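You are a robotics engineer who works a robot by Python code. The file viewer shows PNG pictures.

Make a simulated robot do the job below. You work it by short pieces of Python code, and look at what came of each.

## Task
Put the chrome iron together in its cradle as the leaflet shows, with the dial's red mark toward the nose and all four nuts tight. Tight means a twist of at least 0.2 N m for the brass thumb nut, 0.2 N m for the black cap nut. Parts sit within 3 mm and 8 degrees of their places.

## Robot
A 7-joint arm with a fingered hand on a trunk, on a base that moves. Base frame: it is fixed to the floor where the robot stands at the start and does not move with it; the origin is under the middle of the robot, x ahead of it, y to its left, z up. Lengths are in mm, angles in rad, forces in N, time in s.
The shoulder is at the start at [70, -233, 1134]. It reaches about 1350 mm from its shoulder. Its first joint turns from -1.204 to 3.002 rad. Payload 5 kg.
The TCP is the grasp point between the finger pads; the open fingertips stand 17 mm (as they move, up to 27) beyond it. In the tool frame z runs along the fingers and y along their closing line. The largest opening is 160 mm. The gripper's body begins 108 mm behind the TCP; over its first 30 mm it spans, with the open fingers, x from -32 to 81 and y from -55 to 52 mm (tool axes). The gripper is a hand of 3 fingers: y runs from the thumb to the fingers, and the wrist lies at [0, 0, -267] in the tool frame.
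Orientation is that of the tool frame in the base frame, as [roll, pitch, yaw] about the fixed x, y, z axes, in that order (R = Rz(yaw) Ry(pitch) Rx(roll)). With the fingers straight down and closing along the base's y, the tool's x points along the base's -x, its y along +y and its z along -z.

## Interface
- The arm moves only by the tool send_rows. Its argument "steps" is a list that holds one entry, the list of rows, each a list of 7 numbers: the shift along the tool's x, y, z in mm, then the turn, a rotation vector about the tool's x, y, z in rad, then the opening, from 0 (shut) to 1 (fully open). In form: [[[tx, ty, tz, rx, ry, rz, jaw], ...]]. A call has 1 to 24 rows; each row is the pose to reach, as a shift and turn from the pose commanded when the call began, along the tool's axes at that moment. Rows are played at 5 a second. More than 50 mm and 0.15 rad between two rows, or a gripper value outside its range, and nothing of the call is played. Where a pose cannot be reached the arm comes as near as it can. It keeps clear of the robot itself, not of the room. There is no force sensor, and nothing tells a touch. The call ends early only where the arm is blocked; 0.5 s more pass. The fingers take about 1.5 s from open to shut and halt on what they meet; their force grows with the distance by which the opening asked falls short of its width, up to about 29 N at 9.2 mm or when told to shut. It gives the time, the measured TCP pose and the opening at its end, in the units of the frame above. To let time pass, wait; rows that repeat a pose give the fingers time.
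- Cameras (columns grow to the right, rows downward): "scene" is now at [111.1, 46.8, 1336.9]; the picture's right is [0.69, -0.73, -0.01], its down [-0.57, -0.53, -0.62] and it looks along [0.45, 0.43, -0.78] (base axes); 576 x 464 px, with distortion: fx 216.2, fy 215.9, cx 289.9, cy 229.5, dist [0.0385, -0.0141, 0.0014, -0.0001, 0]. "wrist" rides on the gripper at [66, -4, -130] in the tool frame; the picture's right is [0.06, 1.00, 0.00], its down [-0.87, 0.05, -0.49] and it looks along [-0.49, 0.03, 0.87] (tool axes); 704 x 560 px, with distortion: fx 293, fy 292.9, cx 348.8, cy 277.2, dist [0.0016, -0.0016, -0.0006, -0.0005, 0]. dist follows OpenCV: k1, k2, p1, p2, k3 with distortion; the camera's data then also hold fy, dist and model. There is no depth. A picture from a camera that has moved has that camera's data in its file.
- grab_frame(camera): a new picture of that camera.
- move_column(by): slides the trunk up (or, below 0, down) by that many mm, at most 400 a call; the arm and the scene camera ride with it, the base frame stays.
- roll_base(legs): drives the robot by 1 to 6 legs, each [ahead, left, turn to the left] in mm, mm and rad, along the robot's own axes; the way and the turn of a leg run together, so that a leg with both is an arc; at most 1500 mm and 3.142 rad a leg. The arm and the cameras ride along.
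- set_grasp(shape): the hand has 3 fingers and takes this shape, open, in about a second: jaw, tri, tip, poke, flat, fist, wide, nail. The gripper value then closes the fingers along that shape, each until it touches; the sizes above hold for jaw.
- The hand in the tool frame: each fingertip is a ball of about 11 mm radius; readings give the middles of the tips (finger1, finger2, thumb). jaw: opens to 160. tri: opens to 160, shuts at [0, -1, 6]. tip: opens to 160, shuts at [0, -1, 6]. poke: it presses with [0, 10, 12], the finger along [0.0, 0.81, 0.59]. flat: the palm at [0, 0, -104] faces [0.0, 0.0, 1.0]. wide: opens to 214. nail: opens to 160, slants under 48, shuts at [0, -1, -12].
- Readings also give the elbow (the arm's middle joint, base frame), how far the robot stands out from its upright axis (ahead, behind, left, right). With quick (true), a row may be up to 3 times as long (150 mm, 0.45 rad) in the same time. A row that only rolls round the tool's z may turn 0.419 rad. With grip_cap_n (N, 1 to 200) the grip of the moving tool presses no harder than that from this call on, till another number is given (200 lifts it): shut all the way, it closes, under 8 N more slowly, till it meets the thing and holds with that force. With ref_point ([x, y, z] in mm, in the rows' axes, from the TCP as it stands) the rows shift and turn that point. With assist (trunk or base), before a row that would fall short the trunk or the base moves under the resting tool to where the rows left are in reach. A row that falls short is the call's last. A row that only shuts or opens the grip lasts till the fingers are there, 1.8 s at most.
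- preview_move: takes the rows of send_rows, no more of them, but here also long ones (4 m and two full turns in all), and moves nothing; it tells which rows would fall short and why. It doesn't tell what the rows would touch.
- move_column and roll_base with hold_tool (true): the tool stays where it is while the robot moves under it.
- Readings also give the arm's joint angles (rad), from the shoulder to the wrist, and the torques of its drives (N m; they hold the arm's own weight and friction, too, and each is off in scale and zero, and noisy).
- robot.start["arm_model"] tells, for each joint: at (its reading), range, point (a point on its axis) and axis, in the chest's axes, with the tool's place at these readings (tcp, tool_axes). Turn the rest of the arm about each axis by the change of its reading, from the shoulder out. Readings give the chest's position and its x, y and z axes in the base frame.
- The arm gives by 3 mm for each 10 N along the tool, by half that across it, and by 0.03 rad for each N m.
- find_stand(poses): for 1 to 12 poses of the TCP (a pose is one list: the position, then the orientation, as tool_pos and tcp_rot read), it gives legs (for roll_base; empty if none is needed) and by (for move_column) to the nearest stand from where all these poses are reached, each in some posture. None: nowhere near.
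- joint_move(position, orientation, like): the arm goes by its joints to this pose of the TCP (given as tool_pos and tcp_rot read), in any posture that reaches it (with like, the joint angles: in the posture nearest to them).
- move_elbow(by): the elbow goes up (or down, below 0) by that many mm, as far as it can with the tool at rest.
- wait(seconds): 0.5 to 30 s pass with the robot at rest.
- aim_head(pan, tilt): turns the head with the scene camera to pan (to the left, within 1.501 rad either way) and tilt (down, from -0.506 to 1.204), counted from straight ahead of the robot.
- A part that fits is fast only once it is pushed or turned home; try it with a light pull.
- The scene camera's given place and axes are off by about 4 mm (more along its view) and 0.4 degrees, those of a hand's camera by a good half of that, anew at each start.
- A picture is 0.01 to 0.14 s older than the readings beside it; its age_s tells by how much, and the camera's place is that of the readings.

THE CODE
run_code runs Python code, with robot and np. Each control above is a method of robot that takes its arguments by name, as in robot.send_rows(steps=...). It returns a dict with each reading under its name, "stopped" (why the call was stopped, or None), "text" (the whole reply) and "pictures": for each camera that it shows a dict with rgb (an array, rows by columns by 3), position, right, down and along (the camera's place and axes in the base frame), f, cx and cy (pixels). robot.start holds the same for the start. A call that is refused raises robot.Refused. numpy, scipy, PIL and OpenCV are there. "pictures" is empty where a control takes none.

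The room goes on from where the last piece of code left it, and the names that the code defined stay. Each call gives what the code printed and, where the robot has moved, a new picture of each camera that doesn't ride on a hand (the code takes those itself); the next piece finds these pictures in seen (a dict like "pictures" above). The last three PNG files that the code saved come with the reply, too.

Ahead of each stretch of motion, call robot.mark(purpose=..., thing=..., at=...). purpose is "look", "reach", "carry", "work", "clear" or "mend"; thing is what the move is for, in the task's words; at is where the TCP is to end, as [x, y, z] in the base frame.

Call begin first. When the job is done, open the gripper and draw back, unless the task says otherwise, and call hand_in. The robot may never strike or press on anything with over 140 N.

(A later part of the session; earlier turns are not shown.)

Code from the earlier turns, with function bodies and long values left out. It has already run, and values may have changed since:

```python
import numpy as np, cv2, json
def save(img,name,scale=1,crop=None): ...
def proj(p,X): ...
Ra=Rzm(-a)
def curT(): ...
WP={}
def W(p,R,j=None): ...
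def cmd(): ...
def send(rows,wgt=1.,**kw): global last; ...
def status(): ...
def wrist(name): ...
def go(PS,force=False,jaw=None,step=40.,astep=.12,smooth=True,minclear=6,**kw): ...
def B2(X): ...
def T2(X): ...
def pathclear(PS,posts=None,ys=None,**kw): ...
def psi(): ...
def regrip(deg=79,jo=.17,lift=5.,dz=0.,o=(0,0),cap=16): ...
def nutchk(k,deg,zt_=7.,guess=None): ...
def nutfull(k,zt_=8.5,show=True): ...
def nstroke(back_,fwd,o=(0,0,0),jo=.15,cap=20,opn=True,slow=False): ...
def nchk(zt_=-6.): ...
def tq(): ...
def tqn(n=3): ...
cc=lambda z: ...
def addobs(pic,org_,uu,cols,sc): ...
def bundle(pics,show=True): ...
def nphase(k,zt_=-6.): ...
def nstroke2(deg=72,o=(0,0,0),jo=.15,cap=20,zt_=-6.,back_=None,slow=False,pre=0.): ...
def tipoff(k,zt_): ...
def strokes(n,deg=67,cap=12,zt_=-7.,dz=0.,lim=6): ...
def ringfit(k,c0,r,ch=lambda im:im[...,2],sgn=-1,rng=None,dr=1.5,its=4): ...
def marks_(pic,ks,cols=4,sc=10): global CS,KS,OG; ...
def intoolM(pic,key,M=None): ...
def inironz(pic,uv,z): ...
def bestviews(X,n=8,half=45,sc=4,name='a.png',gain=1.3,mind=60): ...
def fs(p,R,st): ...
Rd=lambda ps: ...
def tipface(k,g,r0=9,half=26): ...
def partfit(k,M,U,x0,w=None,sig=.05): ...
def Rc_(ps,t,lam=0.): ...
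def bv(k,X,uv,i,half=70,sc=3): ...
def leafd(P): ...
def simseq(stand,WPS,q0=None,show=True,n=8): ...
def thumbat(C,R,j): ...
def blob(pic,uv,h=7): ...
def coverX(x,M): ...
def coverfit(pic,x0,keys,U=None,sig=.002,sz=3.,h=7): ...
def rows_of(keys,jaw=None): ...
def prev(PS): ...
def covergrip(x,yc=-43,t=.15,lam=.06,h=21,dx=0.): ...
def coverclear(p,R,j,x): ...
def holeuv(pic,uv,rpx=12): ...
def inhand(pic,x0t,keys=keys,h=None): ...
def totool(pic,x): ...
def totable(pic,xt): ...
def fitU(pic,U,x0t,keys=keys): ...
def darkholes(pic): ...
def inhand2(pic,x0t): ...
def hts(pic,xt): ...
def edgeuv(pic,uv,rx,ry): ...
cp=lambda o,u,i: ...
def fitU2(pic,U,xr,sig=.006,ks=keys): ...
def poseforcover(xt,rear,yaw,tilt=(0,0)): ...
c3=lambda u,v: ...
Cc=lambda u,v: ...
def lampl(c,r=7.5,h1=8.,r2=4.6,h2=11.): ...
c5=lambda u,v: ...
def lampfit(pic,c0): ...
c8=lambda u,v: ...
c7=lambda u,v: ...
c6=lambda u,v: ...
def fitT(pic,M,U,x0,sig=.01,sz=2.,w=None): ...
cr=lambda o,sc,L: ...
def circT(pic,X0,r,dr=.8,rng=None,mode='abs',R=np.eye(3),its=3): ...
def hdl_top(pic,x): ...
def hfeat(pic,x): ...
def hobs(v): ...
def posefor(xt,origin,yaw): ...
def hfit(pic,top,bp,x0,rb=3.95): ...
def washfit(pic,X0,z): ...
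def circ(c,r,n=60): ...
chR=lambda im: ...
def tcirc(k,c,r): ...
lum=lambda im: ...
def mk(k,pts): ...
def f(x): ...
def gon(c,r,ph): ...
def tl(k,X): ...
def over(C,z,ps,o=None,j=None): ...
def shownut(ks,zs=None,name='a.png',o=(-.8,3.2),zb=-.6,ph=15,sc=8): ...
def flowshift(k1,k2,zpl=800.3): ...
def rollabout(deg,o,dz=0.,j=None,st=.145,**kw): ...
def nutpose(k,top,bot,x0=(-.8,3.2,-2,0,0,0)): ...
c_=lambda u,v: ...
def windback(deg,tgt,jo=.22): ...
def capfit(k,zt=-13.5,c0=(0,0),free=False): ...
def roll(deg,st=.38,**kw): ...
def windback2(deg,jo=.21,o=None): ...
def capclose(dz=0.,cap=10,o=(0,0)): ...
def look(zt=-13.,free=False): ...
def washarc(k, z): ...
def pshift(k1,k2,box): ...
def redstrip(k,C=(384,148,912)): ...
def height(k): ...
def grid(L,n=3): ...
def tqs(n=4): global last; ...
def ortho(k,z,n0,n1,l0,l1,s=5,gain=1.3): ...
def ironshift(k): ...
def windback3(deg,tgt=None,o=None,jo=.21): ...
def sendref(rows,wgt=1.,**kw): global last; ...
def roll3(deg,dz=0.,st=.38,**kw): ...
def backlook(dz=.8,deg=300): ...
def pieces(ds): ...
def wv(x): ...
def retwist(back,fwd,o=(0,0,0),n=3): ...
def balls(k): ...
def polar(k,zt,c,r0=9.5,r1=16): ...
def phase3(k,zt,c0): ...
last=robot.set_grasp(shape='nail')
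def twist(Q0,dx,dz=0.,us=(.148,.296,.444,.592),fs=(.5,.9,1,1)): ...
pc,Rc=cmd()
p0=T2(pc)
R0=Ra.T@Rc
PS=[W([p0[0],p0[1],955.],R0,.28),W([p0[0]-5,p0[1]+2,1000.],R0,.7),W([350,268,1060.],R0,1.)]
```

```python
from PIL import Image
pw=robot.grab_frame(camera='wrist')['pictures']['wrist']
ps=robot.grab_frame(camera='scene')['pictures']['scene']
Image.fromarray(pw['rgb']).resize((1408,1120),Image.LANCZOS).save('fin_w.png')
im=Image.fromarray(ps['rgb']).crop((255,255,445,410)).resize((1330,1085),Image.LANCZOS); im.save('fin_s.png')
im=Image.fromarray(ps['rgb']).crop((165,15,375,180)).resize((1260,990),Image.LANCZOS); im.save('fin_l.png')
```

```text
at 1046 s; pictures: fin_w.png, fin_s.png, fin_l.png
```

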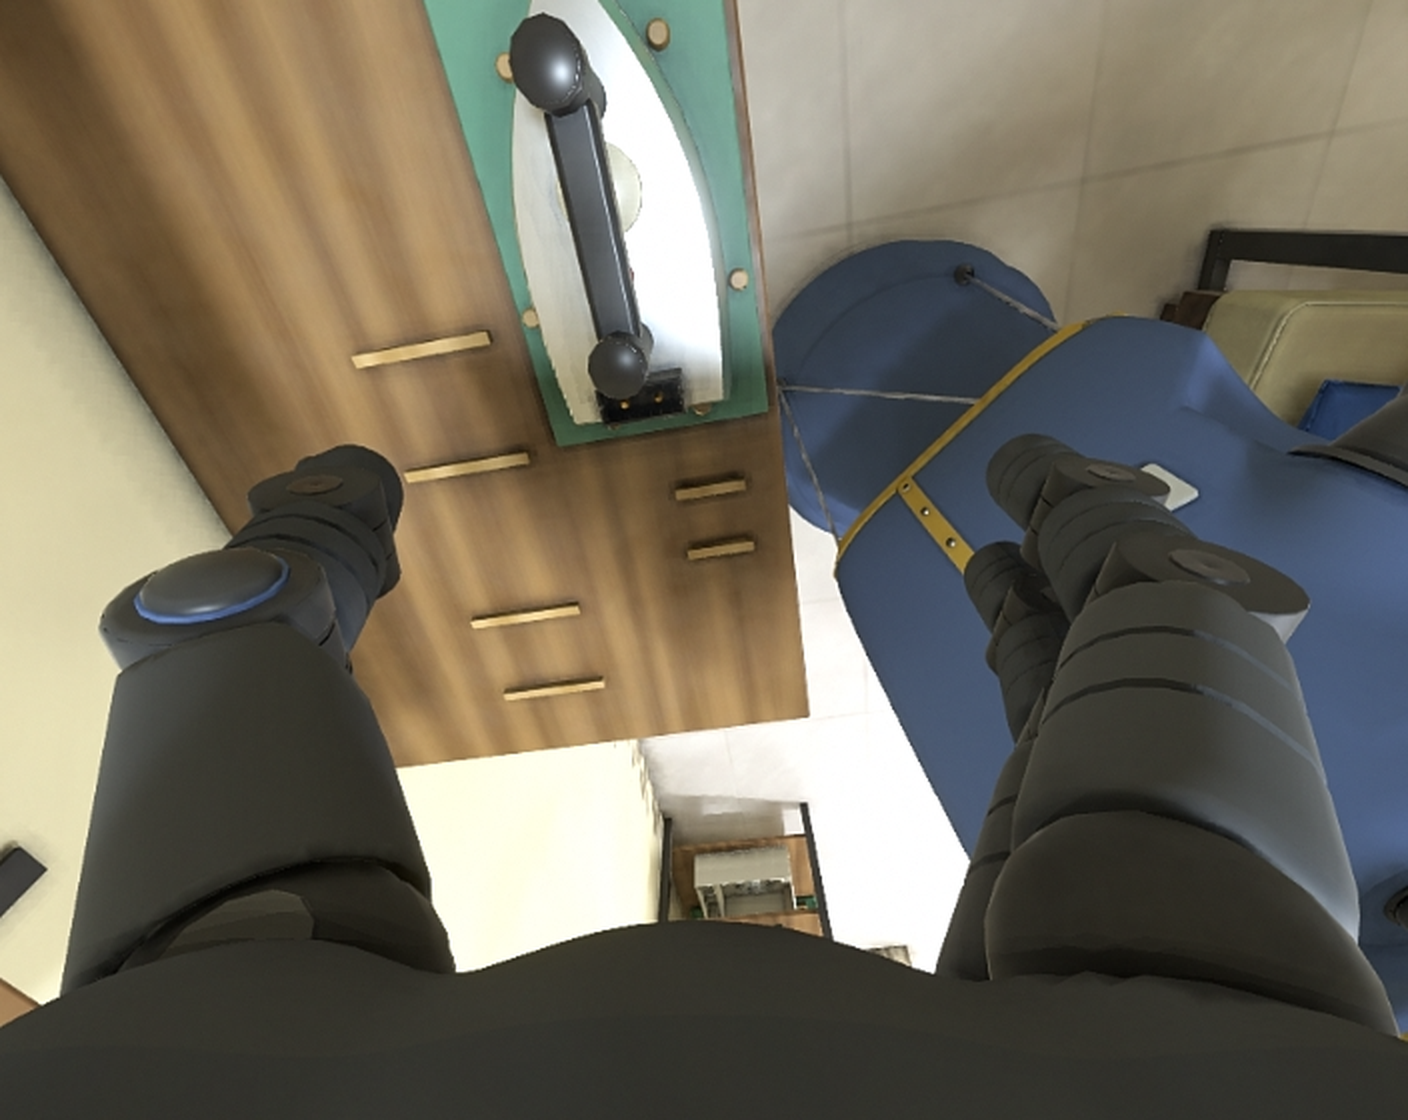

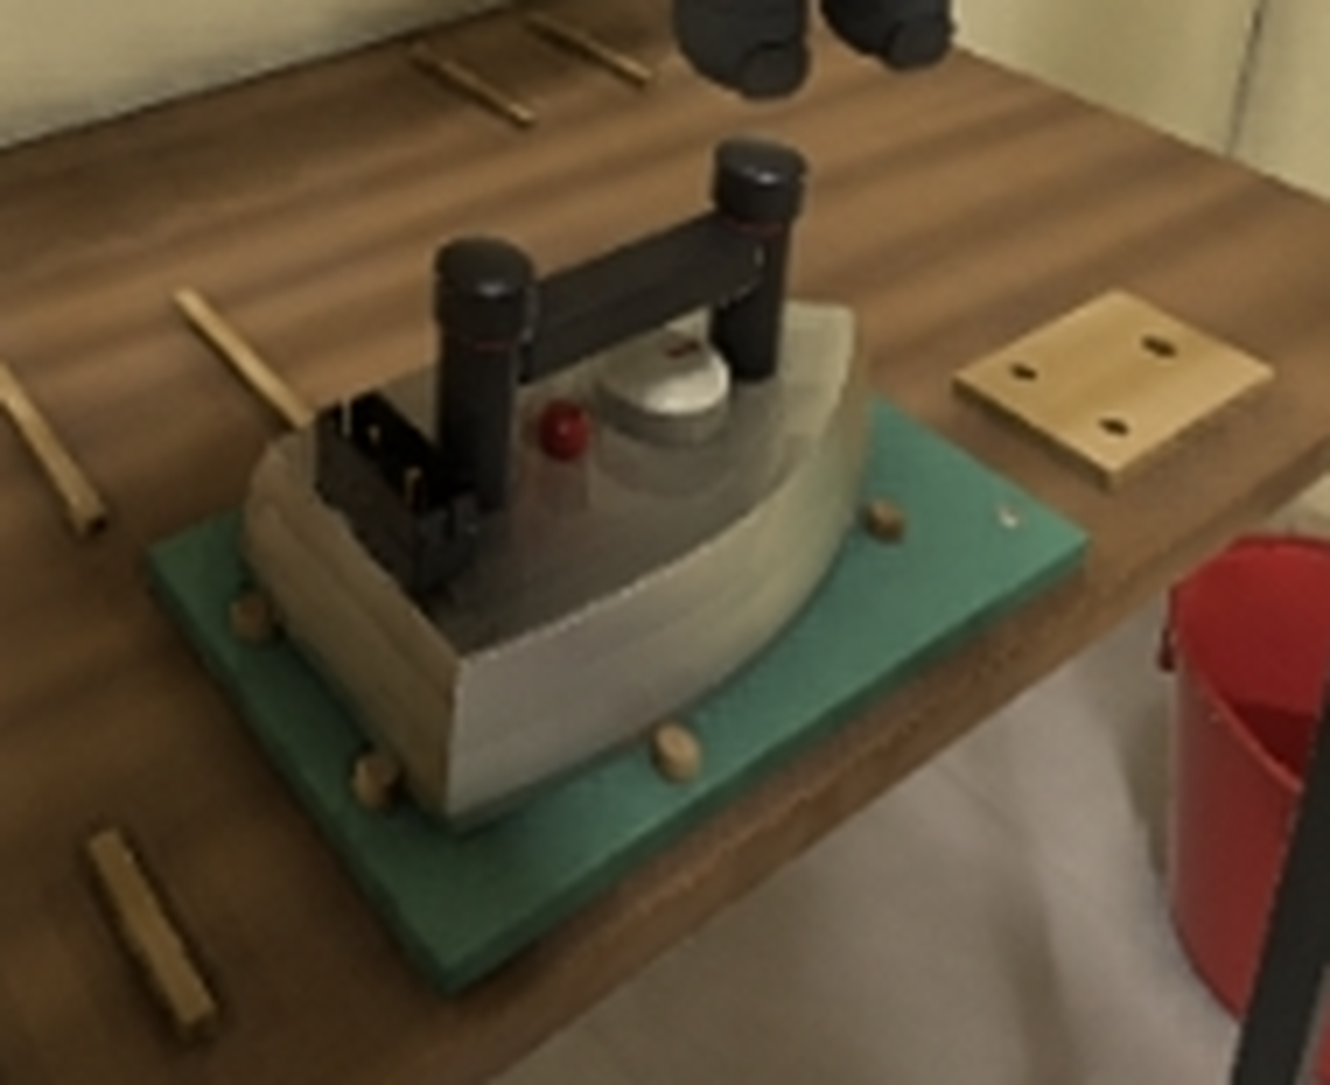

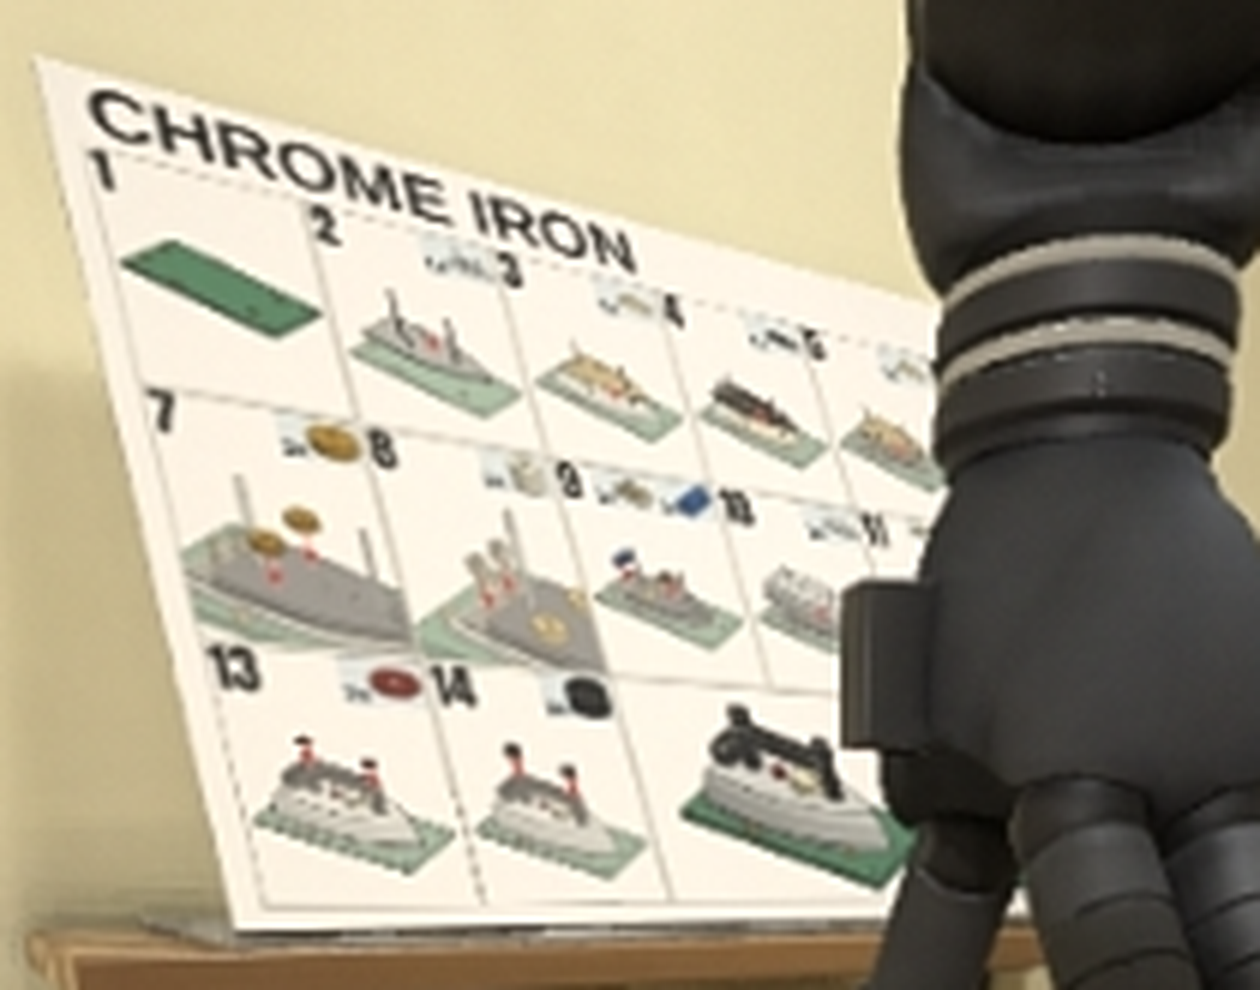

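```python
def avg(cam,n=8):
    L=[robot.grab_frame(camera=cam)['pictures'][cam] for _ in range(n)]
    p=dict(L[-1]); p['rgb']=np.mean([q['rgb'].astype(float) for q in L],0).round().astype(np.uint8); return p
hf=avg('scene'); WP['hfin']=hf
for k_ in ('h57','hfin'): print(k_,np.round(WP[k_]['position'],1),np.round(WP[k_]['along'],4))
def orth_h(k,z,n0,n1,l0,l1,s=5,gain=1.5):
    nn,ll=np.meshgrid(np.arange(n0,n1,1/s),np.arange(l1,l0,-1/s))
    uv=proj(WP[k],B2(np.c_[nn.ravel(),ll.ravel(),np.full(nn.size,z)])).reshape(nn.shape+(2,)).astype(np.float32)
    im=cv2.remap(WP[k]['rgb'],uv[...,0],uv[...,1],cv2.INTER_CUBIC);return (255*(im/255.)**(1/gain)).astype(np.uint8)
A_=orth_h('h57',818.7,310,460,60,330,4);B_=orth_h('hfin',818.7,310,460,60,330,4)
save(np.hstack([A_,B_]),'cmp_h.png')
save(np.hstack([ortho('v_fin',818.7,310,460,100,330,4),ortho('v_fin',927,310,460,100,330,4)]),'cmp_w.png')
```

```text
h57 [ -55.7  495.3 1158.1] [ 0.938 -0.176 -0.297]
hfin [ -56.2  495.7 1157.9] [ 0.939 -0.176 -0.297]
at 1046 s; pictures: cmp_h.png, cmp_w.png
```

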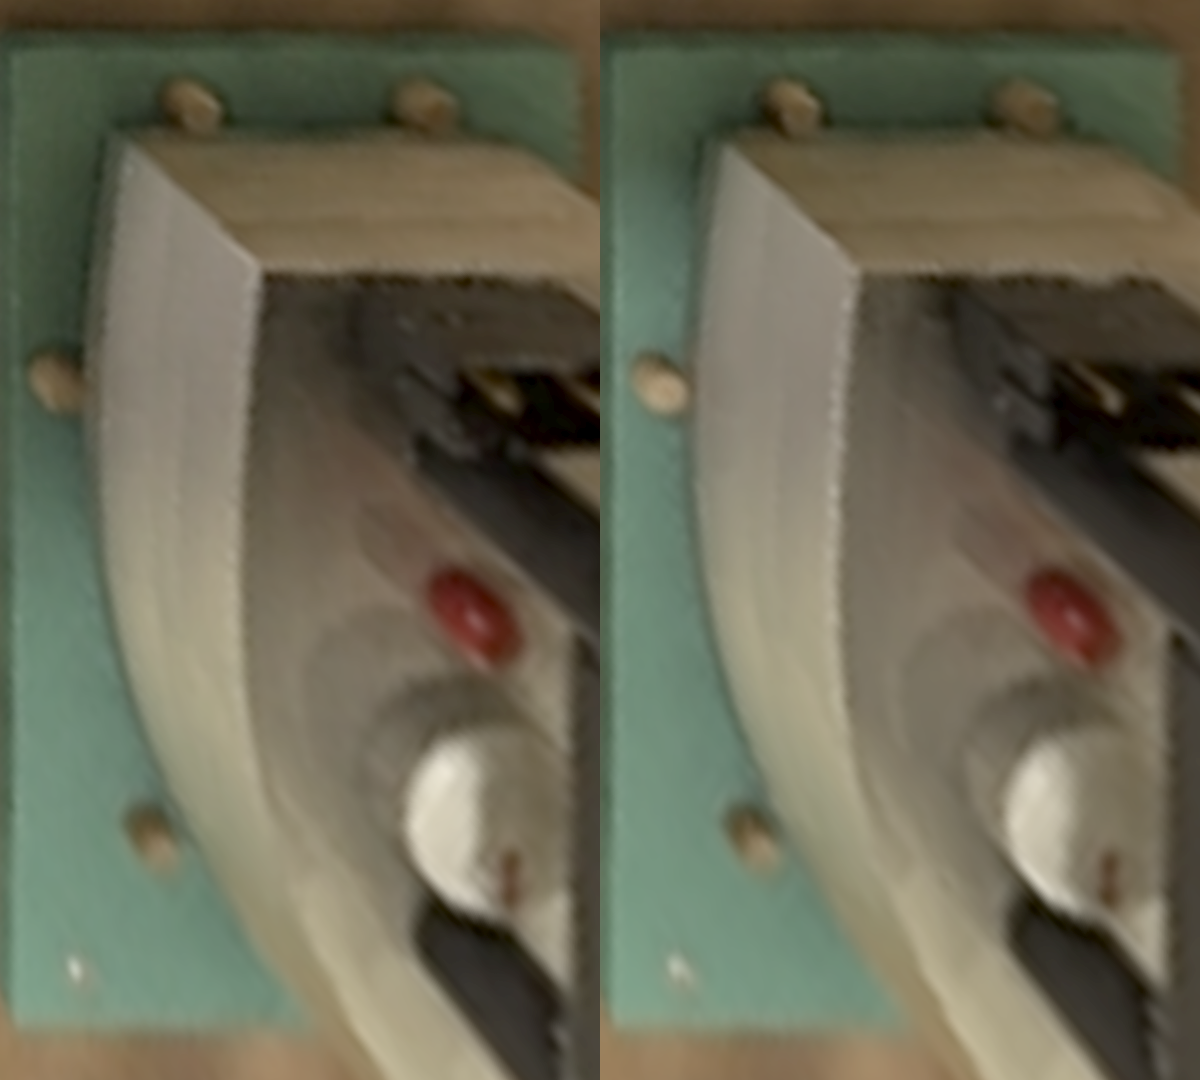

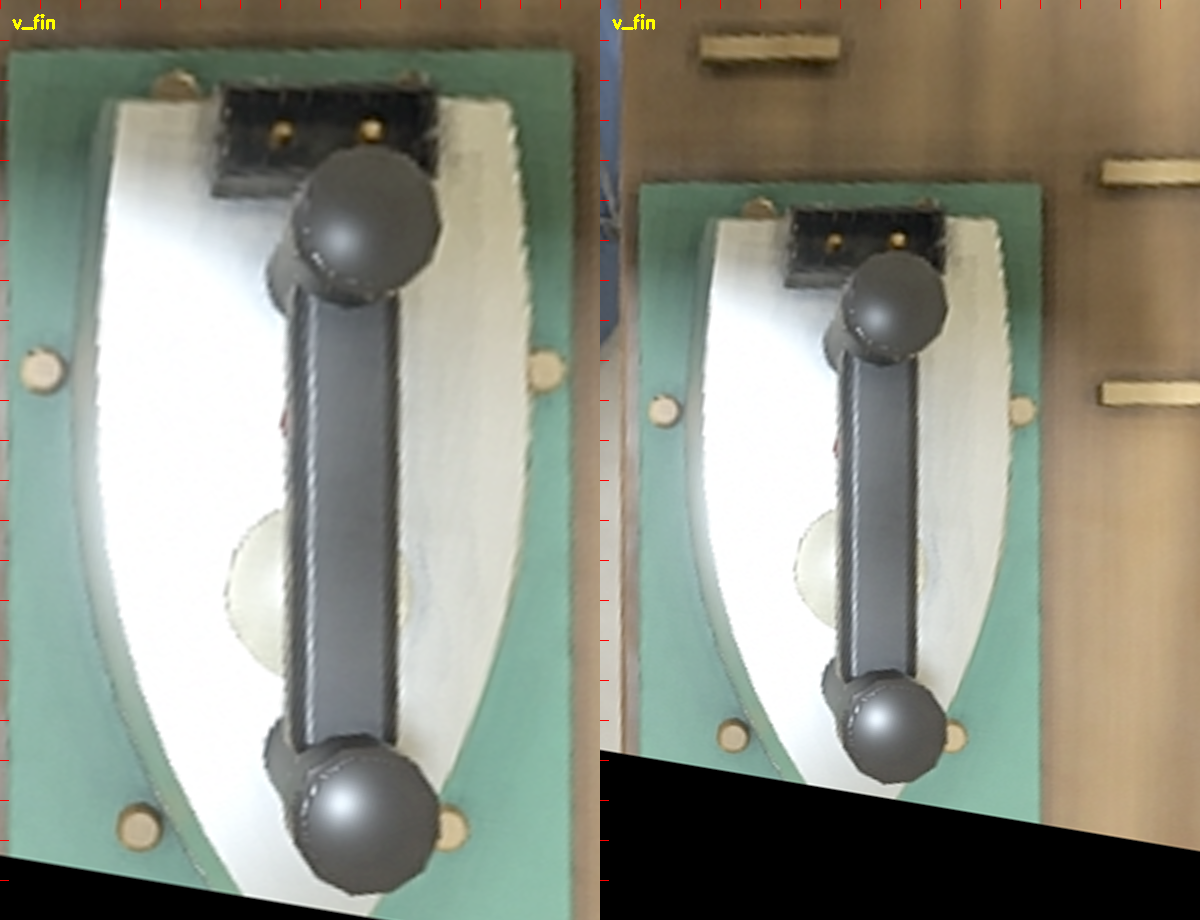

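Request:
hand_in()

```text
Handed in.
```

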